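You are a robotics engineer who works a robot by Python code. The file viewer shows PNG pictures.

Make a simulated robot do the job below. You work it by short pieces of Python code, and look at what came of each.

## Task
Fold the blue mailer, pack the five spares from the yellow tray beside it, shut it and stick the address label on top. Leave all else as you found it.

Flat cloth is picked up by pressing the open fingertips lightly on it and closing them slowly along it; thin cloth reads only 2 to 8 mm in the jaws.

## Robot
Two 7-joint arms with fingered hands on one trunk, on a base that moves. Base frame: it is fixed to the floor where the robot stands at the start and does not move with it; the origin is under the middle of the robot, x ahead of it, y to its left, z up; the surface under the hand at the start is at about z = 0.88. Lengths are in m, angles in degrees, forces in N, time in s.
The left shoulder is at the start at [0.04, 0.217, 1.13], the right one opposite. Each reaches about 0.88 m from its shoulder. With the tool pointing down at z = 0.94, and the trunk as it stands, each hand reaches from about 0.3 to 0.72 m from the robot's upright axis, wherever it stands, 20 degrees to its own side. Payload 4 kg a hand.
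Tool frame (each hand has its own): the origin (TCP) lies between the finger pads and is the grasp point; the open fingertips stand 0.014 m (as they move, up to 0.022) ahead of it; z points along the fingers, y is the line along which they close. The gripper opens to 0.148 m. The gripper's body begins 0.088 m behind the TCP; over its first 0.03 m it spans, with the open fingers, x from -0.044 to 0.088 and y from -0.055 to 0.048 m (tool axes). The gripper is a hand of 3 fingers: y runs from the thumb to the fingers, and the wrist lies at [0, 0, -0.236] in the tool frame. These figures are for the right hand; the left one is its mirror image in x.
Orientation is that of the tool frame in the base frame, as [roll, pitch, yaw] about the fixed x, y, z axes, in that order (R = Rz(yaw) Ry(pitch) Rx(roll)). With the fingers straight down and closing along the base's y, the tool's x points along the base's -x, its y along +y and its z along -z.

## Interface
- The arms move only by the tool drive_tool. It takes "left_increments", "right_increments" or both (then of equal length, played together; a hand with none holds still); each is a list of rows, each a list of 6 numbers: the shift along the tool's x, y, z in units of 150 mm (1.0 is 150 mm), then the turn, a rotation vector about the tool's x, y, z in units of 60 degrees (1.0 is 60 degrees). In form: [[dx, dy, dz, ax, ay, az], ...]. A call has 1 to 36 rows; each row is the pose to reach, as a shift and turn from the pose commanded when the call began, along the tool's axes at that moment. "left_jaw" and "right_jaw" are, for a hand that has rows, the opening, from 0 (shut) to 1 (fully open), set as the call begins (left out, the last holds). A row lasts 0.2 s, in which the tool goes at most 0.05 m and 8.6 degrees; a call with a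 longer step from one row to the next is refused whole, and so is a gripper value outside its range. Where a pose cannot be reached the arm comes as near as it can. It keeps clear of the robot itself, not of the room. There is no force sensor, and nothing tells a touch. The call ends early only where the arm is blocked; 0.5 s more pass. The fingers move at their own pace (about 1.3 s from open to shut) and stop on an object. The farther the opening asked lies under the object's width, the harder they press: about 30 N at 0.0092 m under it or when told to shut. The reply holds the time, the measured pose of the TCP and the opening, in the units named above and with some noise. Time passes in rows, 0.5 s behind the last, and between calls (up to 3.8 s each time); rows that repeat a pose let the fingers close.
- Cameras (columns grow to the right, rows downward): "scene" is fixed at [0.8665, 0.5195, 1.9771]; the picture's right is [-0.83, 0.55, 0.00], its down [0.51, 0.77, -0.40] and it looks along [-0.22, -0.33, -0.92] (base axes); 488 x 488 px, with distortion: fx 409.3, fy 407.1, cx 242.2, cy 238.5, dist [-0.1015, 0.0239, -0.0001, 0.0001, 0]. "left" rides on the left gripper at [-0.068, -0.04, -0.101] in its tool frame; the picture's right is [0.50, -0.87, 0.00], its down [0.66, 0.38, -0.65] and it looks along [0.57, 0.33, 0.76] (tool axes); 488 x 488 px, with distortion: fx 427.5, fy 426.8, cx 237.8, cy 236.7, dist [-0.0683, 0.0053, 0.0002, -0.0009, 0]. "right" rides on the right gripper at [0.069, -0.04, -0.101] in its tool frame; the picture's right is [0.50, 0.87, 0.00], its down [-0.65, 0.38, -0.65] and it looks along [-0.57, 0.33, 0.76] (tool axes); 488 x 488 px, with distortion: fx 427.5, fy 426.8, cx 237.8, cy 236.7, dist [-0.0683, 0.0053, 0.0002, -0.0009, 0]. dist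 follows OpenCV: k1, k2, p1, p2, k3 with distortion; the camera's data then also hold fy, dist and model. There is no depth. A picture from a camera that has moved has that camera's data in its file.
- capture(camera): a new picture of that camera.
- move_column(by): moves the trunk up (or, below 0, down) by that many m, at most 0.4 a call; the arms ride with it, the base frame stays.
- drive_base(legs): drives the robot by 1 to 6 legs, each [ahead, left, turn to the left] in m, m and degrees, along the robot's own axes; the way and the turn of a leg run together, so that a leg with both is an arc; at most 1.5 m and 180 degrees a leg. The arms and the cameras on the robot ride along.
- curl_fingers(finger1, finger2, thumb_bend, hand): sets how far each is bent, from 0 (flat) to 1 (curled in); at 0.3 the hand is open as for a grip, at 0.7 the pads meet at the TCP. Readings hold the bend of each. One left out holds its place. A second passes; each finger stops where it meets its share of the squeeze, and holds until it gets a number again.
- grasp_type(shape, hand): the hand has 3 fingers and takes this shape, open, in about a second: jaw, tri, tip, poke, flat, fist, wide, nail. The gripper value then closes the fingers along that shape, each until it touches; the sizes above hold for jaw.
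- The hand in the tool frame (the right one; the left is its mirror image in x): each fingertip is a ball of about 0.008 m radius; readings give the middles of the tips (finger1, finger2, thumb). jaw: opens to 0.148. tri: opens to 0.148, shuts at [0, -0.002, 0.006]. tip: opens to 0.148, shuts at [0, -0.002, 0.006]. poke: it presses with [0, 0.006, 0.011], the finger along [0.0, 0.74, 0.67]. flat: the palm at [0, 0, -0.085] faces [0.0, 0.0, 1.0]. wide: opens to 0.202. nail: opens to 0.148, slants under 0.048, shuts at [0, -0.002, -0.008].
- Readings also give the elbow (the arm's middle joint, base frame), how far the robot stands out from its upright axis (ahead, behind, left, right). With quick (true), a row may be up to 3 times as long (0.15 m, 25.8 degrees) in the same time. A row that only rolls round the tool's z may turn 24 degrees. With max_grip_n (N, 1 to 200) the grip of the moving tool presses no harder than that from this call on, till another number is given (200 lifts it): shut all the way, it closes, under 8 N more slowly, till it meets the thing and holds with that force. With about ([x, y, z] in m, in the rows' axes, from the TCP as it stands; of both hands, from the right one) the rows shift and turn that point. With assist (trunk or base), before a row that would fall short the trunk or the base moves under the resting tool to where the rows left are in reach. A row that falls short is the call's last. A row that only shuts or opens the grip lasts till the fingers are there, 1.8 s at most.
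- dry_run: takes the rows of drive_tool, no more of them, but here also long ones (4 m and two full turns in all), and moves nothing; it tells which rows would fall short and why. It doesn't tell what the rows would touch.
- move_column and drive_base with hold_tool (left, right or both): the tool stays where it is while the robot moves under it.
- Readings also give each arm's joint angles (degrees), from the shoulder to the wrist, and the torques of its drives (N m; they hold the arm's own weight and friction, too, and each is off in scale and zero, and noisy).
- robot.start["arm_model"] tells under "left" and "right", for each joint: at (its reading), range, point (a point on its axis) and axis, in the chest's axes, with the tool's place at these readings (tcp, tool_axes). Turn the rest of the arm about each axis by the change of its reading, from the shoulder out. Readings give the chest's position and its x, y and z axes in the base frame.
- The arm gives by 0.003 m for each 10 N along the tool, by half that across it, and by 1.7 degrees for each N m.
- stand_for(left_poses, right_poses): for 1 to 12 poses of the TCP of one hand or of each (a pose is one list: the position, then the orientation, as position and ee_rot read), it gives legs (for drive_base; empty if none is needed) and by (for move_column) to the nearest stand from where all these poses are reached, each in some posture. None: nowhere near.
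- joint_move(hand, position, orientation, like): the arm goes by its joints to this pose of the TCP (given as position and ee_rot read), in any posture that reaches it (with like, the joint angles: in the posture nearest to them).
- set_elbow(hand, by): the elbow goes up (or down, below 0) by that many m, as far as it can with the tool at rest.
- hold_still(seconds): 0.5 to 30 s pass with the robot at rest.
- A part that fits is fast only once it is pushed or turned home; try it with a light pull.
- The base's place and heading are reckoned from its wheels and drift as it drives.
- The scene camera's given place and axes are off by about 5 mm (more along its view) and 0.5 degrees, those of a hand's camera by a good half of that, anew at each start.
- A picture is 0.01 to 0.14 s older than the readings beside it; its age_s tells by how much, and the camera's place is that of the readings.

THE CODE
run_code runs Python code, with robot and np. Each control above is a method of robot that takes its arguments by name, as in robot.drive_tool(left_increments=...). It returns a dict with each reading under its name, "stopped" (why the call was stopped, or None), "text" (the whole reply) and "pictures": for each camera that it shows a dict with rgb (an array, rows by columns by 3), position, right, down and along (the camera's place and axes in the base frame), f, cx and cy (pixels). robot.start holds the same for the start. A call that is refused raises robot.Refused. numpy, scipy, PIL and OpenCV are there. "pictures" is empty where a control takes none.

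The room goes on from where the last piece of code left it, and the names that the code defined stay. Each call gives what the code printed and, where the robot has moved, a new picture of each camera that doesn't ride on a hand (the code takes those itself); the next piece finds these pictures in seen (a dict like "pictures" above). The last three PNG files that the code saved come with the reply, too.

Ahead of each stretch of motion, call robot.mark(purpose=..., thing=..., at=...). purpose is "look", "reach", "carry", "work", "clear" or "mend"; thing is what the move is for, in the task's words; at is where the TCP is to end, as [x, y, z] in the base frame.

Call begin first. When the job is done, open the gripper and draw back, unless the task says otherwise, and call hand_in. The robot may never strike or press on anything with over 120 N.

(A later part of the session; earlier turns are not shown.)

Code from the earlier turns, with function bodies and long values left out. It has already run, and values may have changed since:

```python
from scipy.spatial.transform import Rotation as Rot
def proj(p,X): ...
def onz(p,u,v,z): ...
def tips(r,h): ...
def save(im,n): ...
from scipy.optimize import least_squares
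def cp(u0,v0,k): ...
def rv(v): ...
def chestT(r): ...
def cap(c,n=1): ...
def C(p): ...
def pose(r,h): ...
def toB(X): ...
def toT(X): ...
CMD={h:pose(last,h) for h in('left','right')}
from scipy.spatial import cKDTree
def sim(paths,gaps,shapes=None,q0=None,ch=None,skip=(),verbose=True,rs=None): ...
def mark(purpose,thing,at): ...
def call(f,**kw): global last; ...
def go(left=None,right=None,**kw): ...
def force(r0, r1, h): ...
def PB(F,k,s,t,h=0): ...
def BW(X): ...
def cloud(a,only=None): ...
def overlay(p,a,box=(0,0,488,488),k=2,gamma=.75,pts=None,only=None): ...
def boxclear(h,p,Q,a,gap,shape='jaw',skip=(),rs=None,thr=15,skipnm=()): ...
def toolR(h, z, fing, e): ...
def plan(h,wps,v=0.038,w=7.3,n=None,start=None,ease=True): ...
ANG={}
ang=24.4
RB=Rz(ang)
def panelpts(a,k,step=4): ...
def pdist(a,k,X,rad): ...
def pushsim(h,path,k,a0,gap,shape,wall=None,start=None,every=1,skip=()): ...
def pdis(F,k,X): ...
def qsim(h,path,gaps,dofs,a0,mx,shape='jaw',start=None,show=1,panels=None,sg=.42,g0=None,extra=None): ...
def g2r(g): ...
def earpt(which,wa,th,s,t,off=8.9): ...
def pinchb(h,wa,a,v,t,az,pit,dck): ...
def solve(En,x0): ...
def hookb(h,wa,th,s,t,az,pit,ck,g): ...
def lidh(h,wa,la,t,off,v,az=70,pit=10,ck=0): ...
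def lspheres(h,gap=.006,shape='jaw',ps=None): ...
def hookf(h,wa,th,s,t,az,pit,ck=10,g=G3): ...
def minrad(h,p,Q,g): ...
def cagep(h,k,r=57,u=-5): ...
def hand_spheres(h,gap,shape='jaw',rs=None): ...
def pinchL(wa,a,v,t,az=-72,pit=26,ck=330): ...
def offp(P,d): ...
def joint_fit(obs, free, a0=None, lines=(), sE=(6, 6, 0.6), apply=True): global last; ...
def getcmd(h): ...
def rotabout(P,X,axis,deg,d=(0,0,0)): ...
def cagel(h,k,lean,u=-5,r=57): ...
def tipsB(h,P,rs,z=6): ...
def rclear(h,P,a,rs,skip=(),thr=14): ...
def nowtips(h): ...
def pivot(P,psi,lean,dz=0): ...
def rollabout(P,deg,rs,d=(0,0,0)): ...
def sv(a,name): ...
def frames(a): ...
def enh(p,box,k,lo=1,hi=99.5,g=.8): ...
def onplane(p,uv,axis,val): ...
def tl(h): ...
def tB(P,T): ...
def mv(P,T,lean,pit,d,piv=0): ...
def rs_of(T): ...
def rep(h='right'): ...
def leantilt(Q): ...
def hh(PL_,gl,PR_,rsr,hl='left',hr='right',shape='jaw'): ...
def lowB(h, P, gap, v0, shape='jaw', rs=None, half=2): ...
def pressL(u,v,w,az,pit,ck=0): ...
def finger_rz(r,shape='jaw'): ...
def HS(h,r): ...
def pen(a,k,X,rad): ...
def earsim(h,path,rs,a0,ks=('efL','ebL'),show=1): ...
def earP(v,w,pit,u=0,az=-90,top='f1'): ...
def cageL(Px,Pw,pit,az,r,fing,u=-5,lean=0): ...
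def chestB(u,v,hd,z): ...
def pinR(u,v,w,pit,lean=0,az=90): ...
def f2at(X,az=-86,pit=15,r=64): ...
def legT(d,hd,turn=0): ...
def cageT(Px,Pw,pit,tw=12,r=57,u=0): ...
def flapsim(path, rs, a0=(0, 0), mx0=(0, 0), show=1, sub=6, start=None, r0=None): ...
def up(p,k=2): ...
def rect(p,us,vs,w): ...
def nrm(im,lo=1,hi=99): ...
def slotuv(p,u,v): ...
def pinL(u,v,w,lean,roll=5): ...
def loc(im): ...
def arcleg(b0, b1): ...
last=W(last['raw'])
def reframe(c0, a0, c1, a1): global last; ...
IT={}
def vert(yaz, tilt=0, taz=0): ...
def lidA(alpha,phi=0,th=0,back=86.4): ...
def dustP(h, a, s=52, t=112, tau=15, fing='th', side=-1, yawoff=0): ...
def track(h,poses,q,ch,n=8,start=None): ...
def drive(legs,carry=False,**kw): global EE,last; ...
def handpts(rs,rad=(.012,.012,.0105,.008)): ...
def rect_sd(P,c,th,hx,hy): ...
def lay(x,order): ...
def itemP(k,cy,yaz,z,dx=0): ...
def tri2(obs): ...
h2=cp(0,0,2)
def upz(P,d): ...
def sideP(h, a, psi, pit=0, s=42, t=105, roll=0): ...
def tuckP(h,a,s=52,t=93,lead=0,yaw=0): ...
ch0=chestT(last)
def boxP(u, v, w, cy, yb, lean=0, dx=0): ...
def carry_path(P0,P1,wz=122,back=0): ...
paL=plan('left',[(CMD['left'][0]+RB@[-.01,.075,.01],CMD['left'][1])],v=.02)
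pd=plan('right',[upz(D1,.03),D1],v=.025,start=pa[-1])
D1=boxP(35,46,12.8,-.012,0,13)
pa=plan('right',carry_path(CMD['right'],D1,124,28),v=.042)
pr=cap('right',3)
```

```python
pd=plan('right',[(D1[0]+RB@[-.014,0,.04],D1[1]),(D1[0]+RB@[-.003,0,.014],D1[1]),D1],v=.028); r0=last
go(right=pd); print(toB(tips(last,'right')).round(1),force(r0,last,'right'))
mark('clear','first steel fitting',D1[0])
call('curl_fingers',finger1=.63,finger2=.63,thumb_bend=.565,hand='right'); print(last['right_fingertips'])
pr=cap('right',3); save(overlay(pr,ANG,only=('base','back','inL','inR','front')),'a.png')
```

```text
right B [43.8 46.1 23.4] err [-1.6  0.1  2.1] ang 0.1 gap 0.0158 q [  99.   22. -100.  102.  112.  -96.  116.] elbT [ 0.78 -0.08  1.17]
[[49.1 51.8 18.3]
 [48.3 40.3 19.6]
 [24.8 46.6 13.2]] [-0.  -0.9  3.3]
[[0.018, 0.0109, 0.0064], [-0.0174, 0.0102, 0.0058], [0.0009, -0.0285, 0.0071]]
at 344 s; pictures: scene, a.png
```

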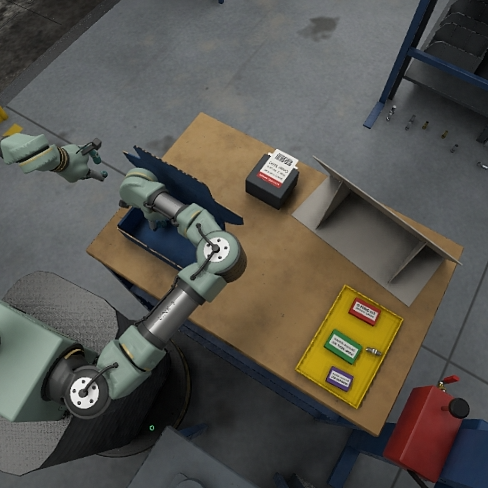

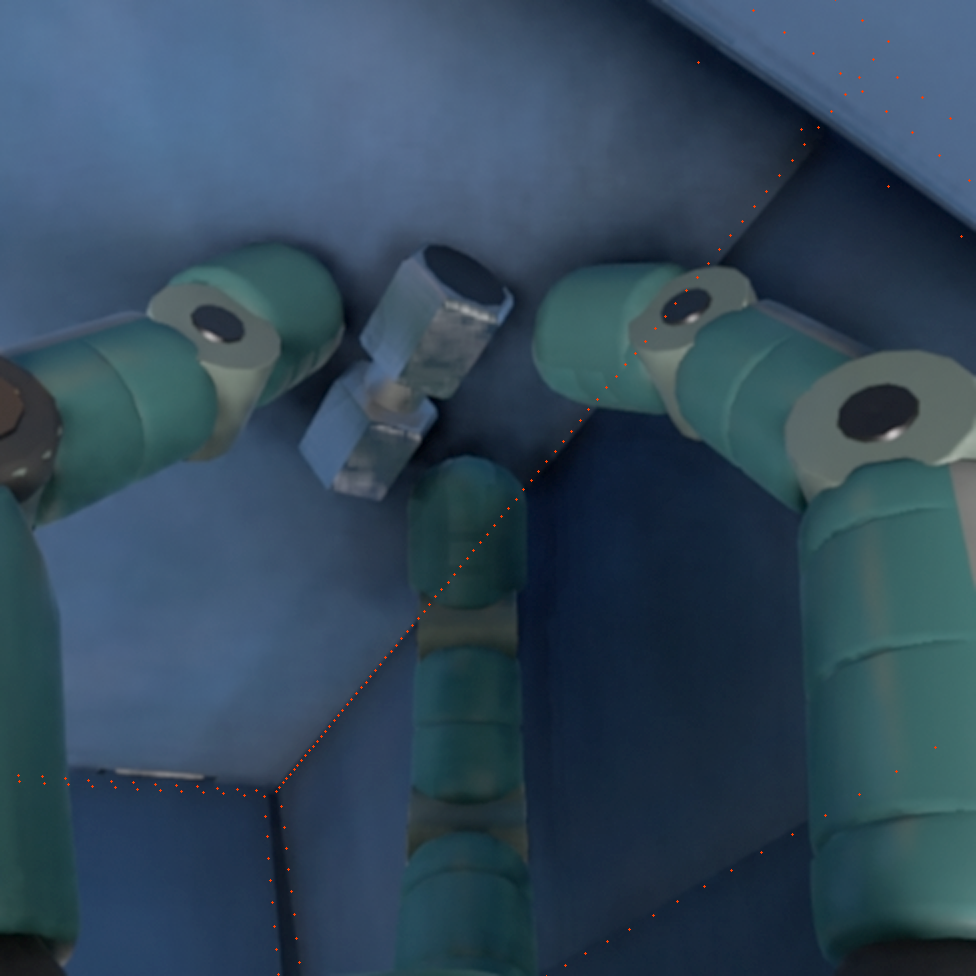

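```python
def back_path(P0,P1,wz=120,back=0):
    zt=BW([0,0,wz])[2]; a=P0[0]+RB@[-back/1000,0,0]; b=P1[0]; d=(b-a)*[1,1,0]; L=np.linalg.norm(d); e=d/L
    sl=lambda t: Rot.from_rotvec(Rot.from_matrix(P1[1]@P0[1].T).as_rotvec()*t).as_matrix()@P0[1]
    at=lambda s,z: np.r_[(a+e*s)[:2],z]
    return [(P0[0]+[0,0,.018],P0[1]),(at(0,zt-.03),P0[1]),(at(.03,zt),sl(.02)),(at(.14,zt+.004),sl(.2)),(at(L-.14,zt-.005),sl(.85)),(at(L-.025,b[2]+.025),sl(1)),P1]
IT['fit2']['c']=np.array([.7085,.3215,.893])
H2=itemP('fit2',-.0107,192,.945,dx=-.003)
pa=plan('right',back_path(CMD['right'],H2,122,28),v=.045)
sim({'right':pa},{'right':.03}); print([boxclear('right',p,Q,ANG,.02,rs=(21,21,32),thr=10) for p,Q in pa[:10]])
mark('reach','second steel fitting in the yellow tray',itemP('fit2',-.0107,192,.899)[0])
go(right=pa); print(last['right_fingertips'])
pr=cap('right',5); save(enh(pr,(0,0,488,488),2),'a.png'); save(enh(pr,(150,60,290,220),6),'b.png')
```

```text
right 20 rows err 0.0001 q [  96.   64.  -82.   24.  120. -121.   -4.] elb [0.92 0.14 1.15] wr [0.7  0.32 1.18]
   r-tray 39 f2tip@19 | r-table 24 thtip@0 | a- 45 th/cam@1
['tuck:5wrist', '', '', '', '', '', '', '', '', '']
right B [   6.7 -627.5   60.6] err [ 0.8 -1.9 -2.3] ang 0.2 gap 0.0324 q [  98.   65.  -88.   26.  123. -119.   -4.] elbT [0.92 0.14 1.15]
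[[0.018, 0.0109, 0.0064], [-0.0174, 0.0102, 0.0058], [0.0005, -0.0336, 0.0062]]
at 349 s; pictures: scene, a.png, b.png
```

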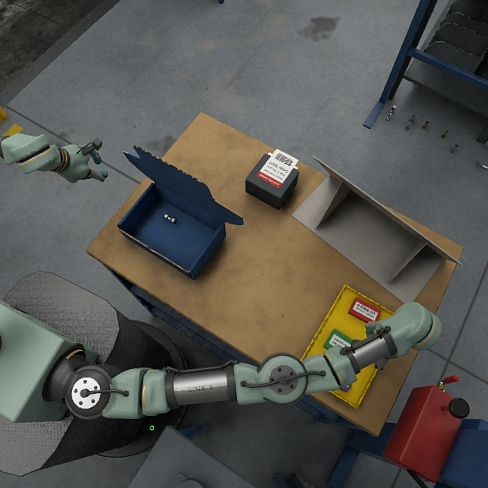

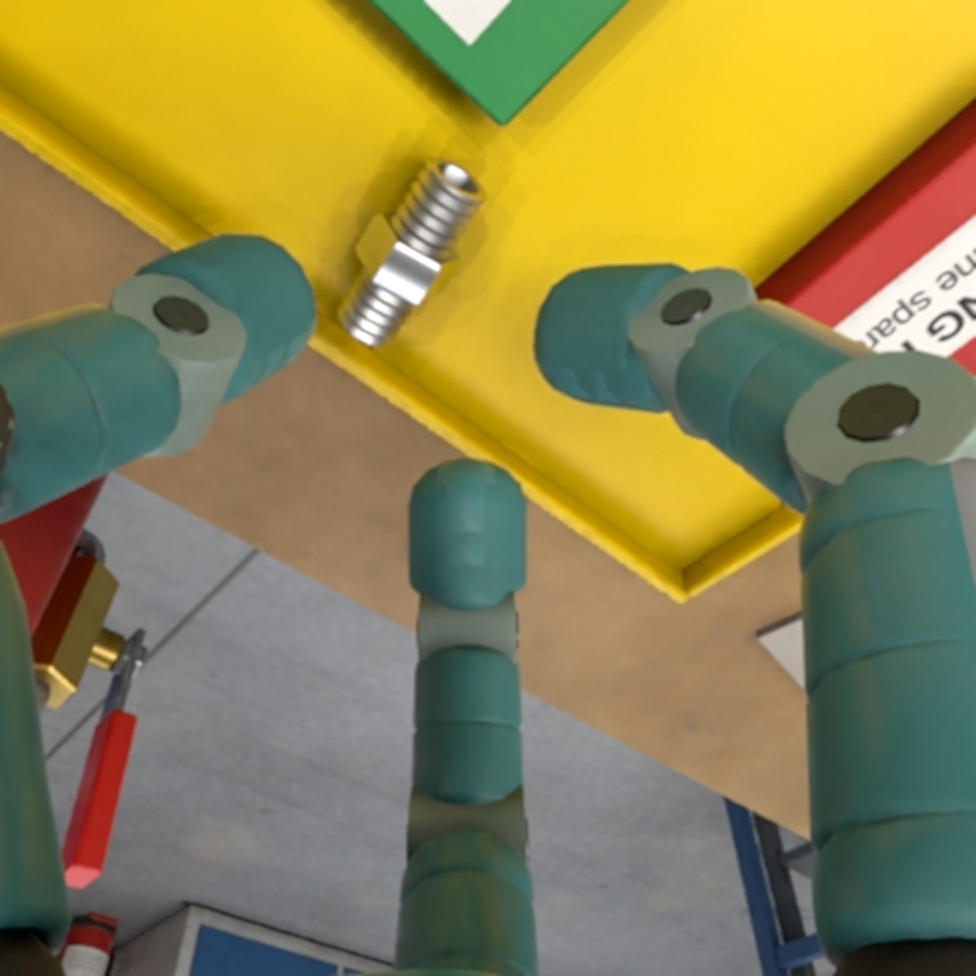

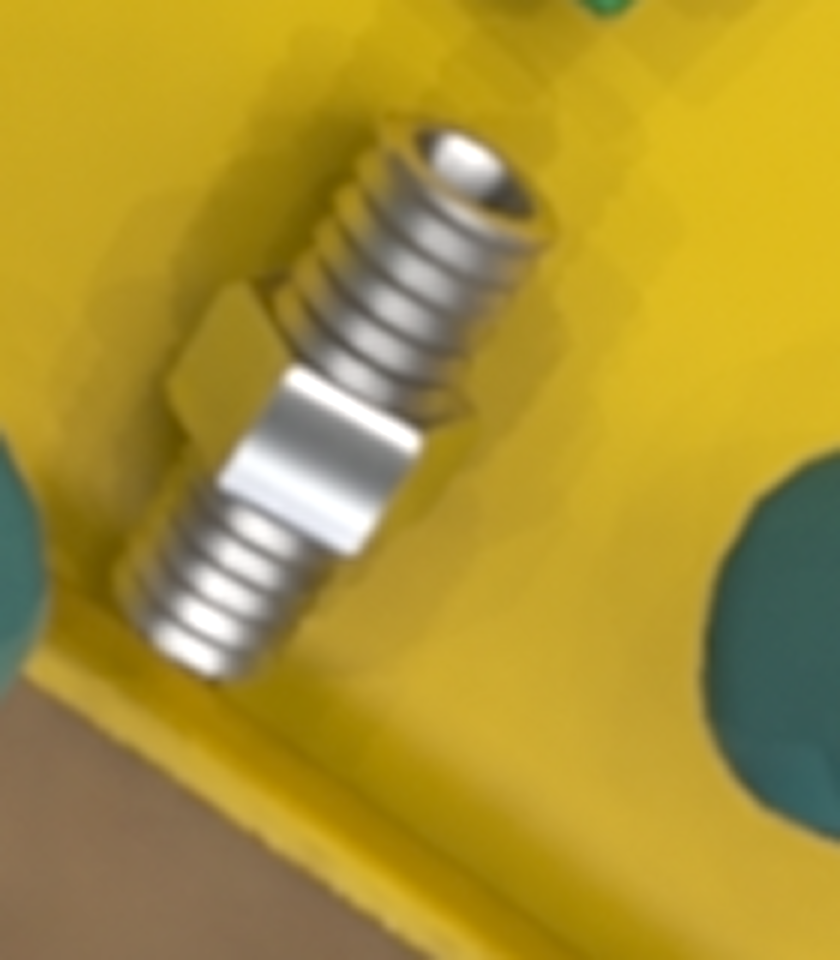

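```python
c=cp(150,60,6); q=C(pr); pr_f2=pr
X=np.array([toT(onz(q,*c(*uv),.9015)) for uv in [(293,366),(425,435),(352,557),(217,484)]]); print(X.round(4).tolist(),X.mean(0).round(4))
E=np.array([toT(onz(q,*c(*uv),.8933)) for uv in [(468,178),(243,282),(473,410),(165,387)]]); print(E.round(4).tolist())
d=(X[3]-X[0]+X[2]-X[1]); print(np.degrees(np.arctan2(d[1],d[0])), np.degrees(np.arctan2(*(X.mean(0)-E[0])[1::-1])))
print('rim outer',[toT(onz(q,*h2(*uv),.896)).round(4)[:2].tolist() for uv in [(0,132),(310,348),(683,603),(803,528)]])
print('green corner',toT(onz(q,*h2(504,126),.900)).round(4))
P=itemP('fit2',-.0115,193,.8995,dx=.002); print(toT(np.array([P[0]+P[1]@t for t in last['right_fingertips']])).round(4))
```

```text
[[0.7136, 0.3165, 0.9015], [0.7046, 0.3147, 0.9015], [0.7026, 0.3243, 0.9015], [0.7122, 0.3259, 0.9015]] [0.7083 0.3204 0.9015]
[[0.7114, 0.303, 0.8933], [0.7176, 0.3175, 0.8933], [0.7009, 0.3146, 0.8933], [0.7169, 0.3266, 0.8933]]
100.27231382117343 100.15555639288425
rim outer [[0.7788, 0.3485], [0.7111, 0.3495], [0.5897, 0.3497], [0.5893, 0.3114]]
green corner [0.713  0.2884 0.9   ]
[[0.6903 0.3009 0.8931]
 [0.683  0.3355 0.8937]
 [0.7297 0.3279 0.8933]]
at 349 s; pictures: none, as the robot has not moved
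```

```python
IT['fit2']['c']=np.array([.7083,.3205,.893])
G2=itemP('fit2',-.0108,190.3,.9002,dx=-.002); r0=last
go(right=plan('right',[upz(G2,.018),G2],v=.02)); print(toT(tips(last,'right')).round(4),force(r0,last,'right'))
zt=toT(tips(last,'right'))[:,2].mean()
if zt<.896:
    go(right=[G2]*3,right_jaw=0,max_grip_n=18); print(last['right_fingertips'])
pr=cap('right',2); save(enh(pr,(0,0,488,488),2),'a.png')
```

```text
right B [   6.3 -628.4   18.1] err [-0.2 -2.5  0. ] ang 0.1 gap 0.0323 q [  91.   65.  -86.   26.  123. -112.   -6.] elbT [0.92 0.14 1.13]
[[0.6908 0.2994 0.8938]
 [0.6851 0.3344 0.8944]
 [0.7314 0.3246 0.8941]] [0.3 0.2 0.2]
right B [   7.3 -628.9   17.1] err [ 0.8 -3.  -1. ] ang 0.2 gap 0.0188 q [  91.   65.  -86.   26.  123. -112.   -6.] elbT [0.92 0.14 1.13]
[[0.0047, 0.0026, 0.005], [-0.0073, 0.0032, 0.0051], [0.0, -0.0251, 0.0066]]
at 352 s; pictures: scene, a.png
```

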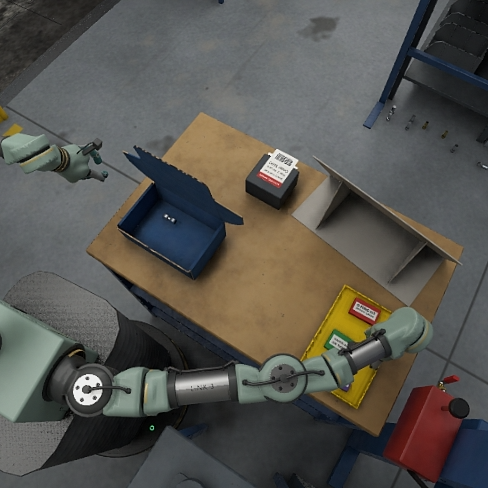

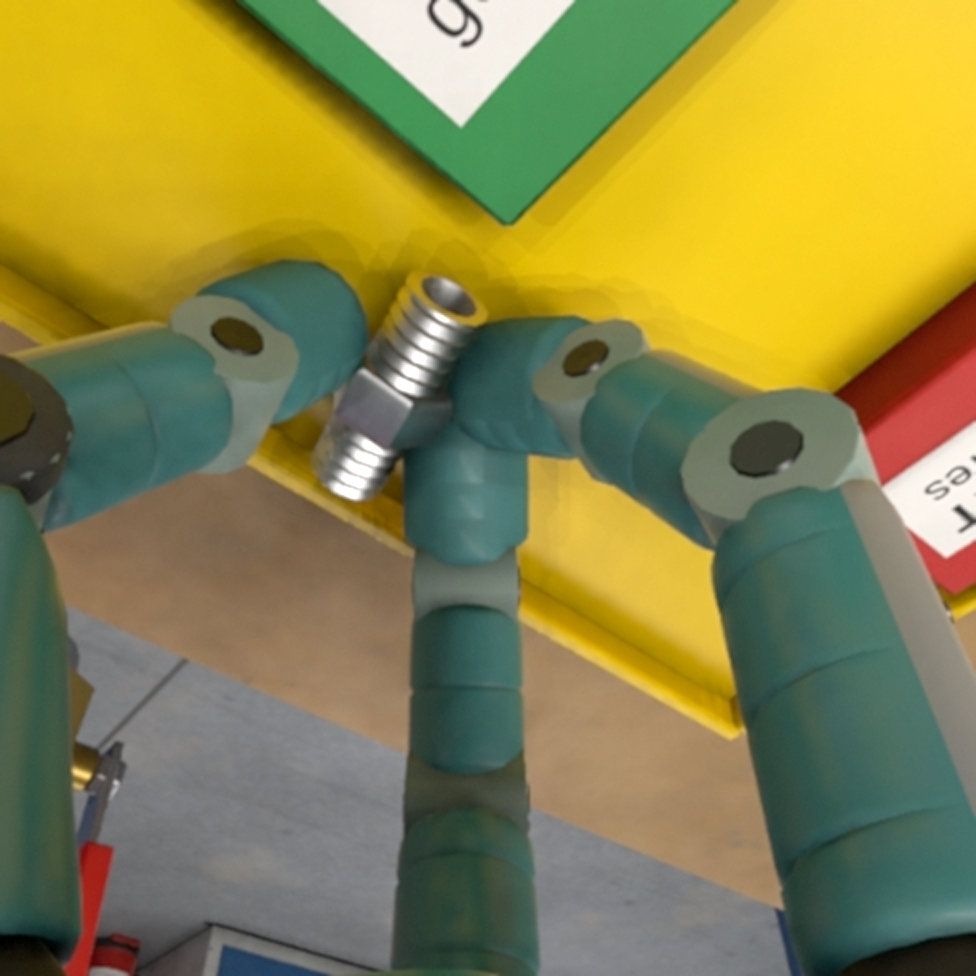

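```python
D2=boxP(36,-45,12.0,-.011,0,13)
mark('carry','second steel fitting into the blue mailer',D2[0])
wps=carry_path(CMD['right'],D2,122,28)
go(right=plan('right',wps[:1],n=3)); print(last['right_fingertips'])
pr=cap('right',2); save(enh(pr,(0,0,488,488),2),'a.png')
```

```text
right B [   7.6 -629.7   48.6] err [ 1.  -3.8  0.5] ang 0.1 gap 0.0191 q [  95.   65.  -86.   24.  122. -118.   -4.] elbT [0.92 0.14 1.14]
[[0.0034, 0.0033, 0.0039], [-0.006, 0.0029, 0.004], [0.0008, -0.0241, 0.0054]]
at 353 s; pictures: scene, a.png
```

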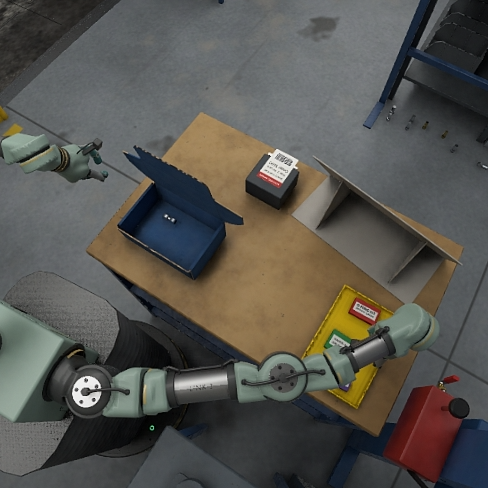

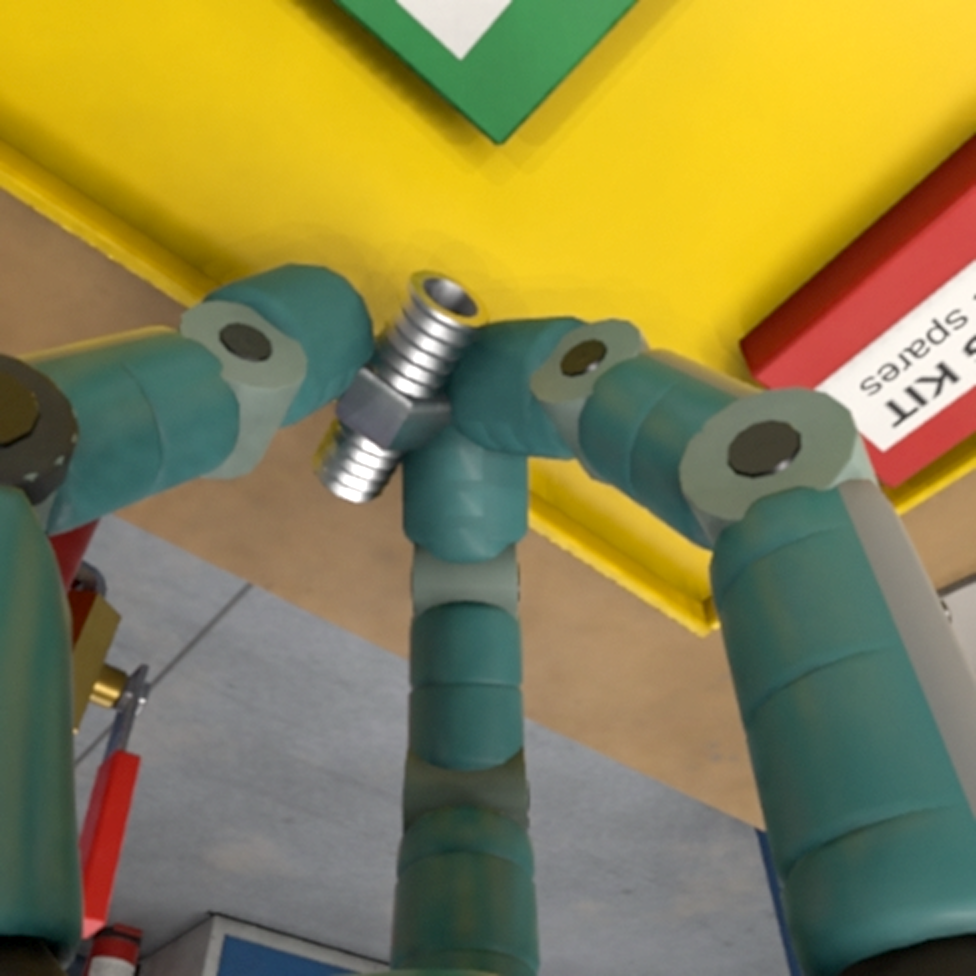

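```python
pa=plan('right',wps[1:-1]+[(wps[-1][0]+[0,0,-.004],D2[1]),(D2[0]+RB@[-.014,0,.04],D2[1]),(D2[0]+RB@[-.003,0,.014],D2[1]),D2],v=.04)
sim({'right':pa},{'right':.02}); print([boxclear('right',p,Q,ANG,.02,rs=(8,8,25),thr=8) for p,Q in pa[-12:]])
r0=last
go(right=pa); print(toB(tips(last,'right')).round(1),last['right_fingertips'])
pr=cap('right',3); save(overlay(pr,ANG,only=('base','back','inL','inR','front')),'a.png')
```

```text
right 21 rows err 0.0001 q [  95.   36.  -95.  109.  111. -101.  111.] elb [0.81 0.   1.15] wr [ 0.73 -0.26  1.13]
   r-tray 46 f2tip@0 | r-table 4 thtip@20
['', '', '', '', '', '', '', '', '', '', '', 'base:1thtip tuck:8wrist']
right B [ 43.5 -47.6  19.9] err [-1.8 -2.6 -0.4] ang 0.2 gap 0.0194 q [  98.   36. -100.  110.  111.  -97.  110.] elbT [0.81 0.   1.17]
[[ 47.6 -44.2  16.9]
 [ 47.3 -53.6  16.7]
 [ 21.3 -46.9   9.2]] [[0.0034, 0.0033, 0.0039], [-0.006, 0.0029, 0.004], [0.0008, -0.0241, 0.0054]]
at 358 s; pictures: scene, a.png
```

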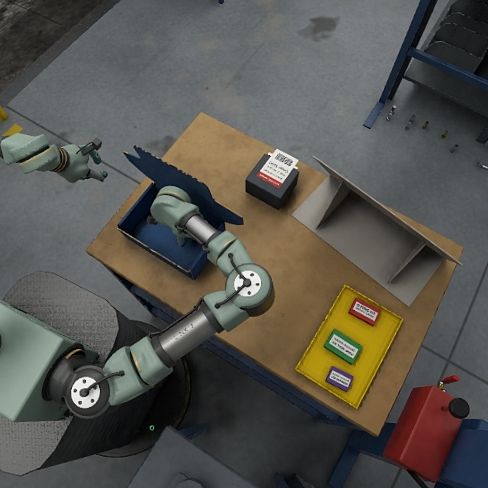

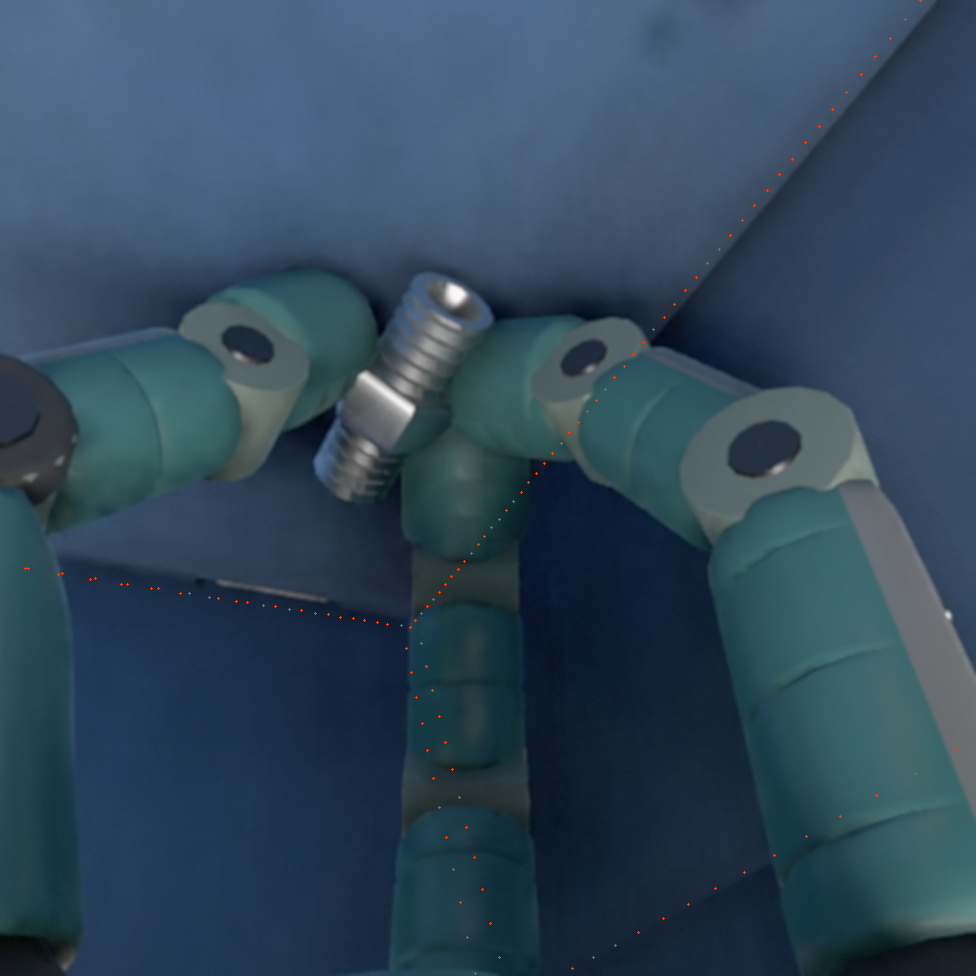

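```python
IT['red']['c']=np.array([.6262,.2500,.9])
HR=itemP('red',-.0367,-86.3,.945)
pa=[CMD['right'],upz(CMD['right'],.001)]+plan('right',back_path(CMD['right'],HR,122,28),v=.045)
sim({'right':pa},{'right':.03},rs={'right':(31,31,86)}); print([boxclear('right',p,Q,ANG,.03,thr=10) for p,Q in pa[:12]])
GR=itemP('red',-.0367,-86.3,.9005); sim({'right':pa+[GR]},{'right':.03},rs={'right':(25,25,86)})
mark('reach','red O-ring kit in the yellow tray',GR[0])
go(right=pa,right_jaw=.2)
call('curl_fingers',finger1=.605,finger2=.605,thumb_bend=.27,hand='right'); print(last['right_fingertips'])
pr=cap('right',5); save(enh(pr,(0,0,488,488),2),'a.png')
```

```text
right 22 rows err 0.0001 q [  89.   59.  -70.   40.  120. -127.  -62.] elb [0.89 0.12 1.13] wr [0.63 0.21 1.18]
   r-tray 37 f2tip@21 | r-table -8 thtip@0
['base:1thtip tuck:8wrist', 'base:2thtip tuck:7wrist', 'tuck:5wrist', '', '', '', 'dustR:10f2', '', '', '', '', '']
right 23 rows err 0.0001 q [  83.   60.  -69.   42.  117. -119.  -66.] elb [0.9  0.12 1.11] wr [0.63 0.21 1.14]
   r-easel 79 f2@22 | r-tray 8 f2@22 | r-table -8 thtip@0
right B [  76.4 -524.8   61.2] err [-1.2 -1.  -1.7] ang 0.3 gap 0.0289 q [  88.   60.  -68.   42.  120. -127.  -61.] elbT [0.9  0.13 1.13]
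[[0.0232, 0.0135, 0.0062], [-0.0227, 0.0134, 0.0062], [-0.0001, -0.0861, 0.005]]
at 366 s; pictures: scene, a.png
```

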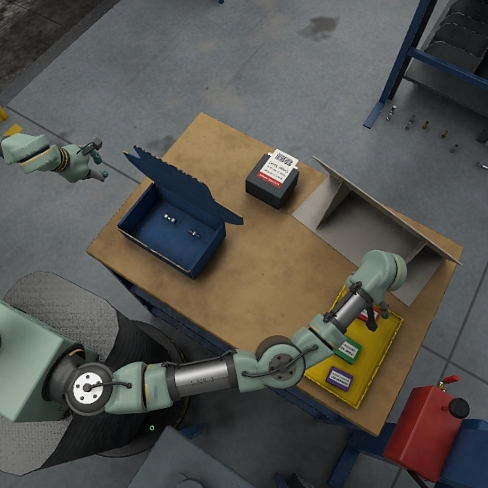

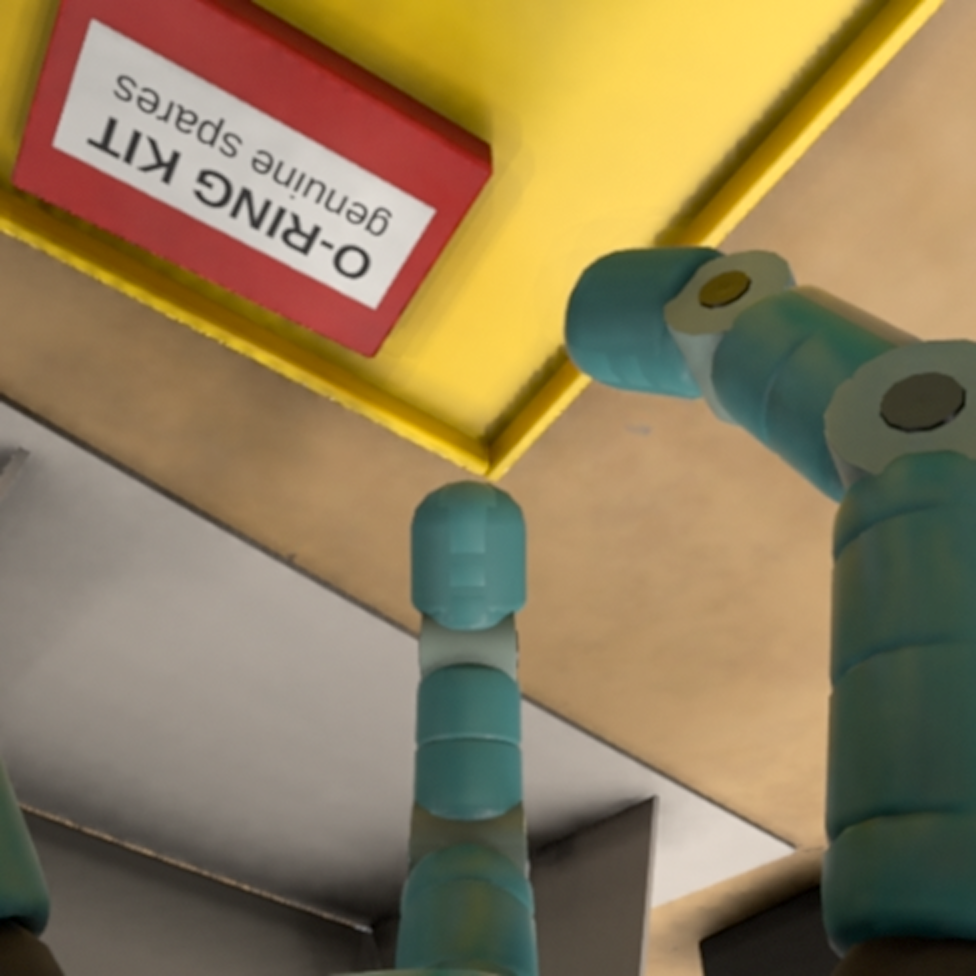

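```python
q=C(pr); pr_red=pr
X=np.array([toT(onz(q,*h2(*uv),.900)) for uv in [(492,172),(374,357),(12,185)]]); print(X.round(4).tolist(),np.linalg.norm(X[1]-X[0]),np.linalg.norm(X[2]-X[1]))
d=X[2]-X[1]; print('az',np.degrees(np.arctan2(d[1],d[0])),'centre',((X[0]+X[2])/2).round(4))
print('tray corner',toT(onz(q,*h2(492,480),.896)).round(4),toT(onz(q,*h2(0,232),.896)).round(4))
print(tri2([(pr_f2,h2(756,286)),(pr,h2(12,185))]))
# height of the kit from the visible vertical edge
top=onz(q,*h2(492,172),.900)
for z in (.886,.885,.884,.882): print(z,(proj(q,[top[0],top[1],z])*2+.5).round(1))
```

```text
[[0.6515, 0.2174, 0.9], [0.6061, 0.2158, 0.9], [0.6027, 0.2888, 0.9]] 0.04540664032450749 0.07307787283541287
az 92.66702796842998 centre [0.6271 0.2531 0.9   ]
tray corner [0.5888 0.1747 0.896 ] [0.5894 0.2893 0.896 ]
(array([0.6971, 0.2614, 1.0057]), [161.5, 304.7])
0.886 [490.8 144. ]
0.885 [490.7 142.1]
0.884 [490.6 140.3]
0.882 [490.5 136.6]
at 366 s; pictures: none, as the robot has not moved
```

```python
IT['red']['c']=np.array([.6271,.2531,.9])
GR=itemP('red',-.0355,-87.3,.9012); GR=(GR[0]-(pose(last,'right')[0]-CMD['right'][0])*[1,1,0],GR[1]); r0=last
go(right=plan('right',[upz(GR,.02),GR],v=.02)); Tp=toT(tips(last,'right')); print(Tp.round(4),force(r0,last,'right'))
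if Tp[:,2].max()<.897:
    go(right=[GR]*3,right_jaw=0,max_grip_n=18); print(last['right_fingertips'])
pr=cap('right',2); save(enh(pr,(0,0,488,488),2),'a.png')
```

```text
right B [  78.  -529.3   18.8] err [-0.1  0.4 -0.3] ang 0.1 gap 0.091 q [  82.   60.  -67.   40.  116. -120.  -66.] elbT [0.89 0.12 1.12]
[[0.6519 0.2065 0.8947]
 [0.6061 0.2044 0.8947]
 [0.6236 0.3088 0.8977]] [-0.7  0.9 -0.3]
at 367 s; pictures: scene, a.png
```

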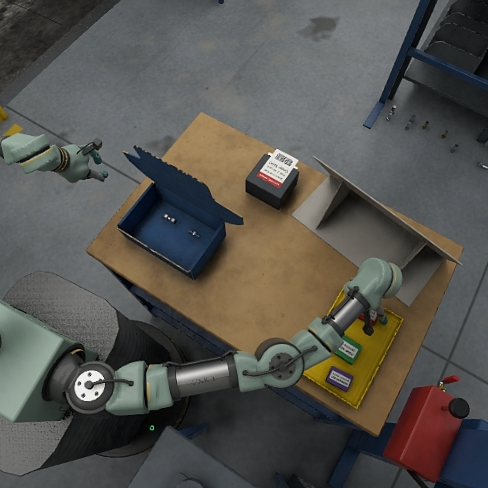

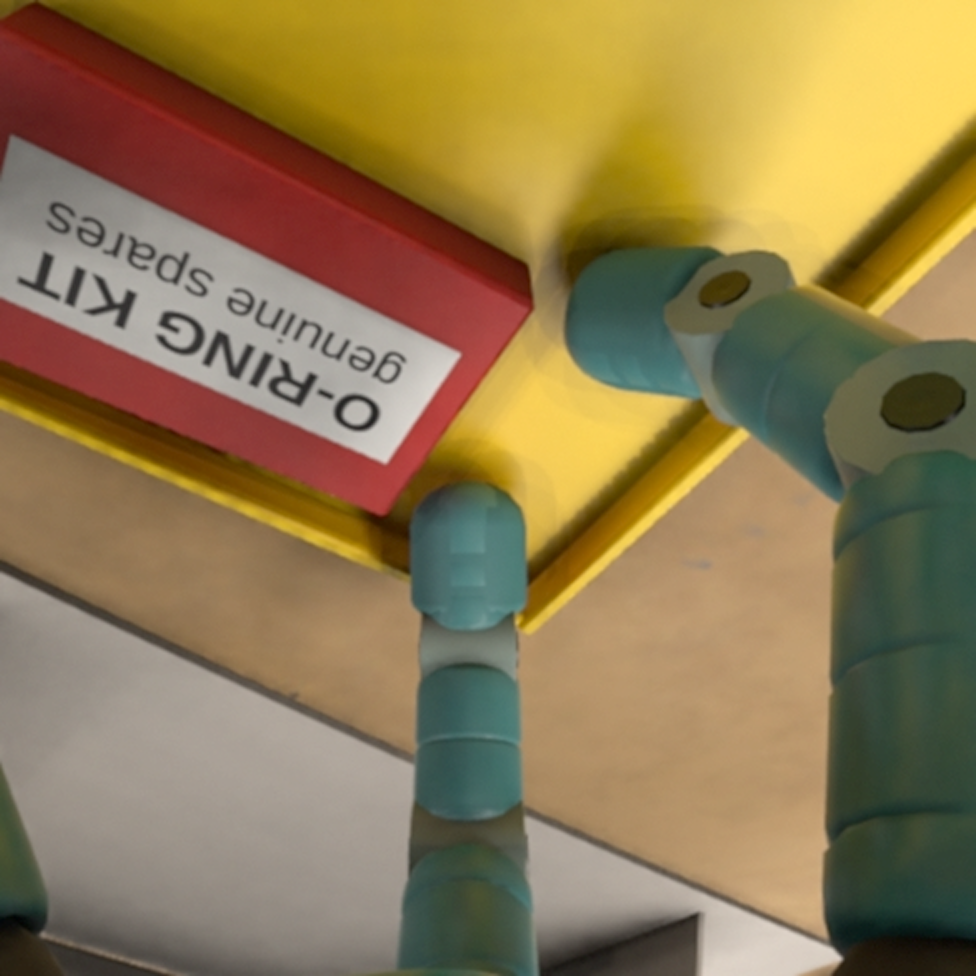

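```python
GR2=upz(GR,-.001)
go(right=[GR2]*3,right_jaw=0,max_grip_n=18); print(last['right_fingertips'])
pr=cap('right',2); a1=enh(pr,(0,0,488,488),1.5)
ft=np.array(last['right_fingertips']); g=(ft[0,1]+ft[1,1])/2-ft[2,1]-.016; print('gap',g)
if .066<g<.076:
    DR=boxP(-19,35,9.8,-.036,90)
    mark('carry','red O-ring kit into the blue mailer',DR[0])
    wps=carry_path(CMD['right'],DR,122,0)
    go(right=plan('right',wps[:1],n=3)); print(last['right_fingertips'])
pr=cap('right',2); save(np.hstack([a1,enh(pr,(0,0,488,488),1.5)]),'a.png')
```

```text
right B [  76.5 -528.4   20.9] err [-1.6  1.3  2.8] ang 0.1 gap 0.0638 q [  82.   60.  -67.   40.  116. -120.  -66.] elbT [0.9  0.12 1.11]
[[0.0177, 0.013, 0.0079], [-0.02, 0.0128, 0.0068], [0.0004, -0.0734, 0.0044]]
gap 0.0703
right B [  76.5 -527.9   47.8] err [-1.5  1.8 -0.3] ang 0.2 gap 0.0576 q [  86.   60.  -67.   40.  118. -126.  -63.] elbT [0.89 0.12 1.12]
[[0.0006, 0.0139, 0.004], [-0.0099, 0.0118, 0.0034], [-0.0004, -0.0706, 0.0037]]
at 369 s; pictures: scene, a.png
```

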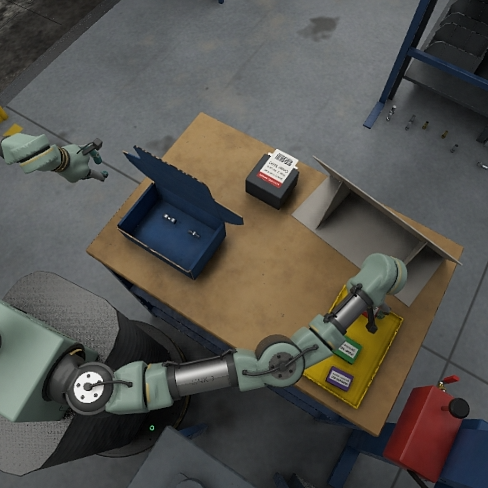

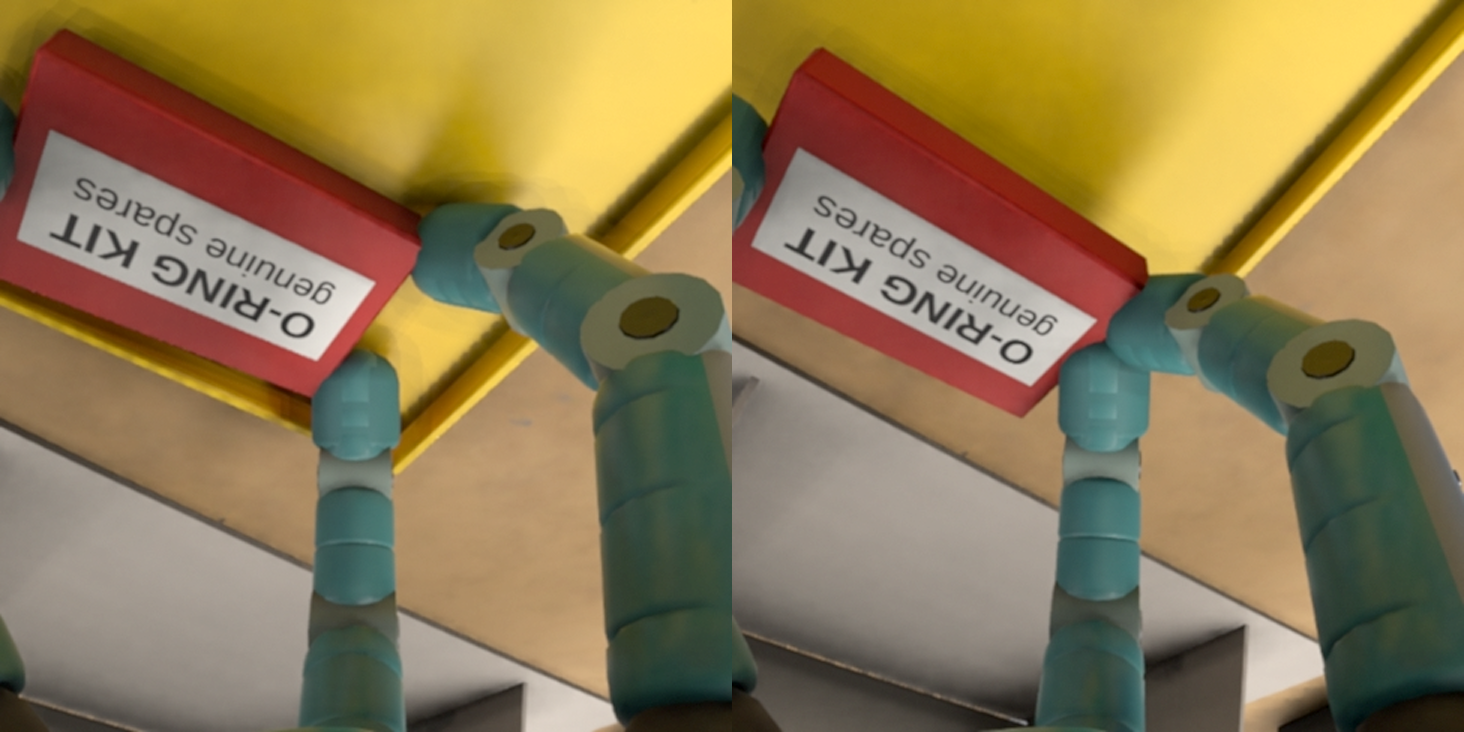

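```python
def inhand(p,obs,x0,h='right'):
    # pose of a held thing in the tool frame; obs: (point in its own axes, mm; pixel)
    P,Q=pose(last,h); q=C(p)
    def f(x): return np.concatenate([proj(q,P+Q@(x[:3]+rv(np.radians(x[3:]))@np.array(X,float))/1000)-uv for X,uv in obs]+[(x-x0)*.03])
    s=least_squares(f,np.array(x0,float)); print('in hand',s.x.round(1),'res',np.abs(s.fun[:-6]).max().round(1)); return s.x
c=cp(0,0,1.5)
xr=inhand(pr,[((22.7,36.5,-7.5),c(416,283)),((-22.7,36.5,-7.5),c(290,417)),((22.7,-36.5,-7.5),c(66,68)),((22.7,36.5,7.5),c(413,258)),((22.7,-36.5,7.5),c(90,47))],[0,-29,7,0,0,0])
print(np.round((nowtips('right')-pose(last,'right')[0])@pose(last,'right')[1]*1000,1))
cor=np.array([[a*22.7,b*36.5,7.5] for a in(-1,1) for b in(-1,1)]); print((xr[:3]+cor@rv(np.radians(xr[3:])).T).round(1))
```

```text
in hand [ -7.7 -28.9  10.5   0.2  -2.2   6.5] res 4.8
[[ -0.4  12.8   2.9]
 [-10.7  11.    1.9]
 [ -0.8 -71.3   2.7]]
[[-26.4 -67.8  17.1]
 [-34.6   4.8  17.2]
 [ 18.7 -62.7  18.8]
 [ 10.5   9.9  18.9]]
at 369 s; pictures: scene
```

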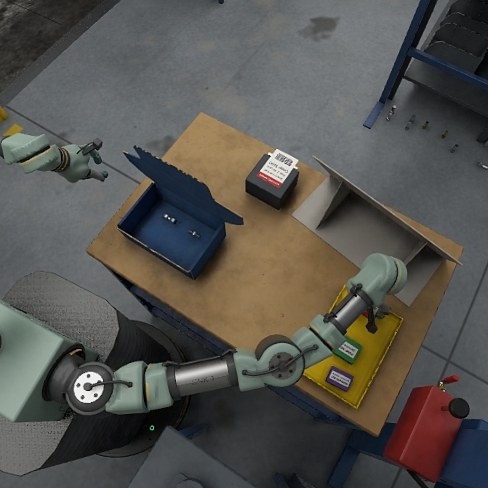

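```python
def low_path(P0,P1,wz=126):
    zt=BW([0,0,wz])[2]; a=P0[0].copy(); b=P1[0]; d=(b-a)*[1,1,0]; L=np.linalg.norm(d); e=d/L
    sl=lambda t: Rot.from_rotvec(Rot.from_matrix(P1[1]@P0[1].T).as_rotvec()*t).as_matrix()@P0[1]
    at=lambda s,z: np.r_[(a+e*s)[:2],z]
    s0=L-(toB(b)[1]+123)/1000   # where the TCP crosses the right wall
    return [(at(.03,a[2]+.015),sl(.05)),(at(s0-.2,a[2]+.03),sl(.4)),(at(s0-.07,zt-.004),sl(.7)),(at(s0+.02,zt+.002),sl(.85)),(at(L-.022,zt-.004),sl(1)),(at(L,zt-.035),P1[1]),upz(P1,.03),P1]
DR=boxP(-13,40,13.2,-.029,96.5,dx=-.0077)
pa=plan('right',low_path(CMD['right'],DR),v=.04)
sim({'right':pa},{'right':.02},rs={'right':(12,14,71)}); print([boxclear('right',p,Q,ANG,.02,rs=(12,14,71),thr=12) for p,Q in pa[-16:]],boxclear('right',*DR,ANG,.02,rs=(26,26,81)))
cl=np.vstack(list(cloud(ANG).values())); tree=cKDTree(cl); K=(xr[:3]+np.array([[a*22.7,b*36.5,7.5] for a in(-1,0,1) for b in np.linspace(-1,1,7)])@rv(np.radians(xr[3:])).T)/1000
print([round(tree.query(p+K@Q.T)[0].min()*1000) for p,Q in pa])
```

```text
right 21 rows err 0.0000 q [  94.   20.  -94.  102.  126. -105.   25.] elb [ 0.78 -0.1   1.15] wr [ 0.74 -0.38  1.14]
   r-tray 38 f2tip@0 | r-table 7 f1tip@20 | a- 50 cam/wrist@18
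['', '', '', '', 'dustR:6f2', 'dustR:10body', 'lid:10body tuck:11body dustR:11body', 'tuck:5wrist', 'tuck:9wrist', '', '', '', '', '', 'front:11f1 inL:11f2', 'base:5thtip front:10f1 inL:11f2'] base:5f1tip front:2f1 ebL:12f2 outL:15f2 topL:12f2 inL:6f2
[338, 305, 272, 238, 206, 174, 141, 107, 73, 43, 31, 24, 23, 23, 33, 62, 59, 42, 39, 15, 1]
at 369 s; pictures: none, as the robot has not moved
```

```python
def bow(wps,idx,u=-22):
    out=list(wps)
    for i,f in idx:
        b=toB(out[i][0]); b[0]+=(u-b[0])*f; out[i]=(BW(b),out[i][1])
    return out
wps=bow(low_path(CMD['right'],DR),[(1,.6),(2,1),(3,1),(4,1)])
pa=plan('right',wps,v=.04)
print([boxclear('right',p,Q,ANG,.02,rs=(12,14,71),thr=12) for p,Q in pa[-16:-2]],[round(tree.query(p+K@Q.T)[0].min()*1000) for p,Q in pa])
r0=last; go(right=pa); print(last['right_fingertips'])
pr=cap('right',3); save(overlay(pr,ANG,only=('base','back','inL','inR','front')),'a.png')
```

```text
['', '', '', '', '', '', '', '', '', '', '', '', '', ''] [337, 305, 273, 242, 211, 182, 154, 126, 98, 78, 51, 26, 24, 24, 31, 58, 56, 42, 39, 15, 1]
right B [-25.1  68.6  18.7] err [-1.1  0.6 -0.5] ang 0.1 gap 0.0557 q [  89.   20.  -86.  103.  127. -114.   31.] elbT [ 0.77 -0.1   1.13]
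[[0.0022, 0.0092, 0.0053], [-0.0116, 0.0089, 0.0037], [-0.0007, -0.0737, 0.0025]]
at 375 s; pictures: scene, a.png
```

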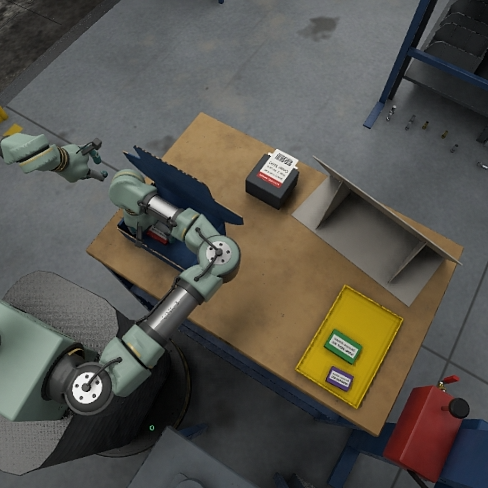

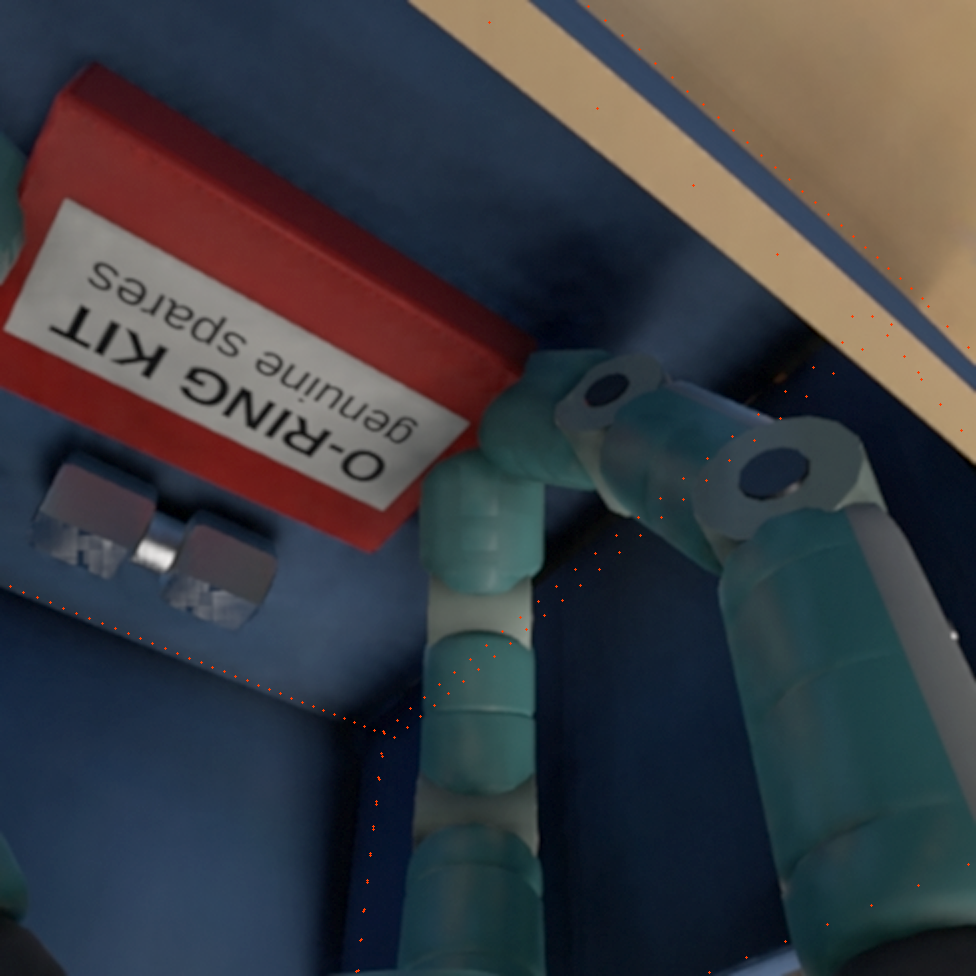

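```python
mark('clear','red O-ring kit',DR[0])
call('curl_fingers',finger1=.65,finger2=.65,thumb_bend=.30,hand='right'); print(last['right_fingertips'])
pr=cap('right',3); pr_box=pr; a1=enh(pr,(0,0,488,488),1.5)
IT['purple']['c']=np.array([.8155,.2743,.896])
HPu=itemP('purple',-.031,-85.2,.94)
P0=(CMD['right'][0]+RB@[0,.003,0],CMD['right'][1])
wps=back_path(P0,HPu,118,0); wps[0]=upz(P0,.008)
pa=plan('right',wps,v=.045)
sim({'right':pa},{'right':.02},rs={'right':(17,17,82)}); print([boxclear('right',p,Q,ANG,.02,rs=(17,17,82),thr=8) for p,Q in pa[:12]])
save(a1,'a.png')
```

```text
[[0.0075, 0.0178, 0.0048], [-0.0094, 0.0117, 0.0023], [0.0002, -0.0933, 0.0001]]
right 19 rows err 0.0000 q [ 101.   95.  -90.   88.  132. -125.  -51.] elb [1.1  0.21 1.13] wr [0.82 0.24 1.18]
   r-tray 37 f1tip@18 | r-table 27 f1tip@0 | a- 48 cam/wrist@0
['topL:8f2 inL:6f2', '', '', '', '', '', '', '', '', '', '', '']
at 376 s; pictures: scene, a.png
```

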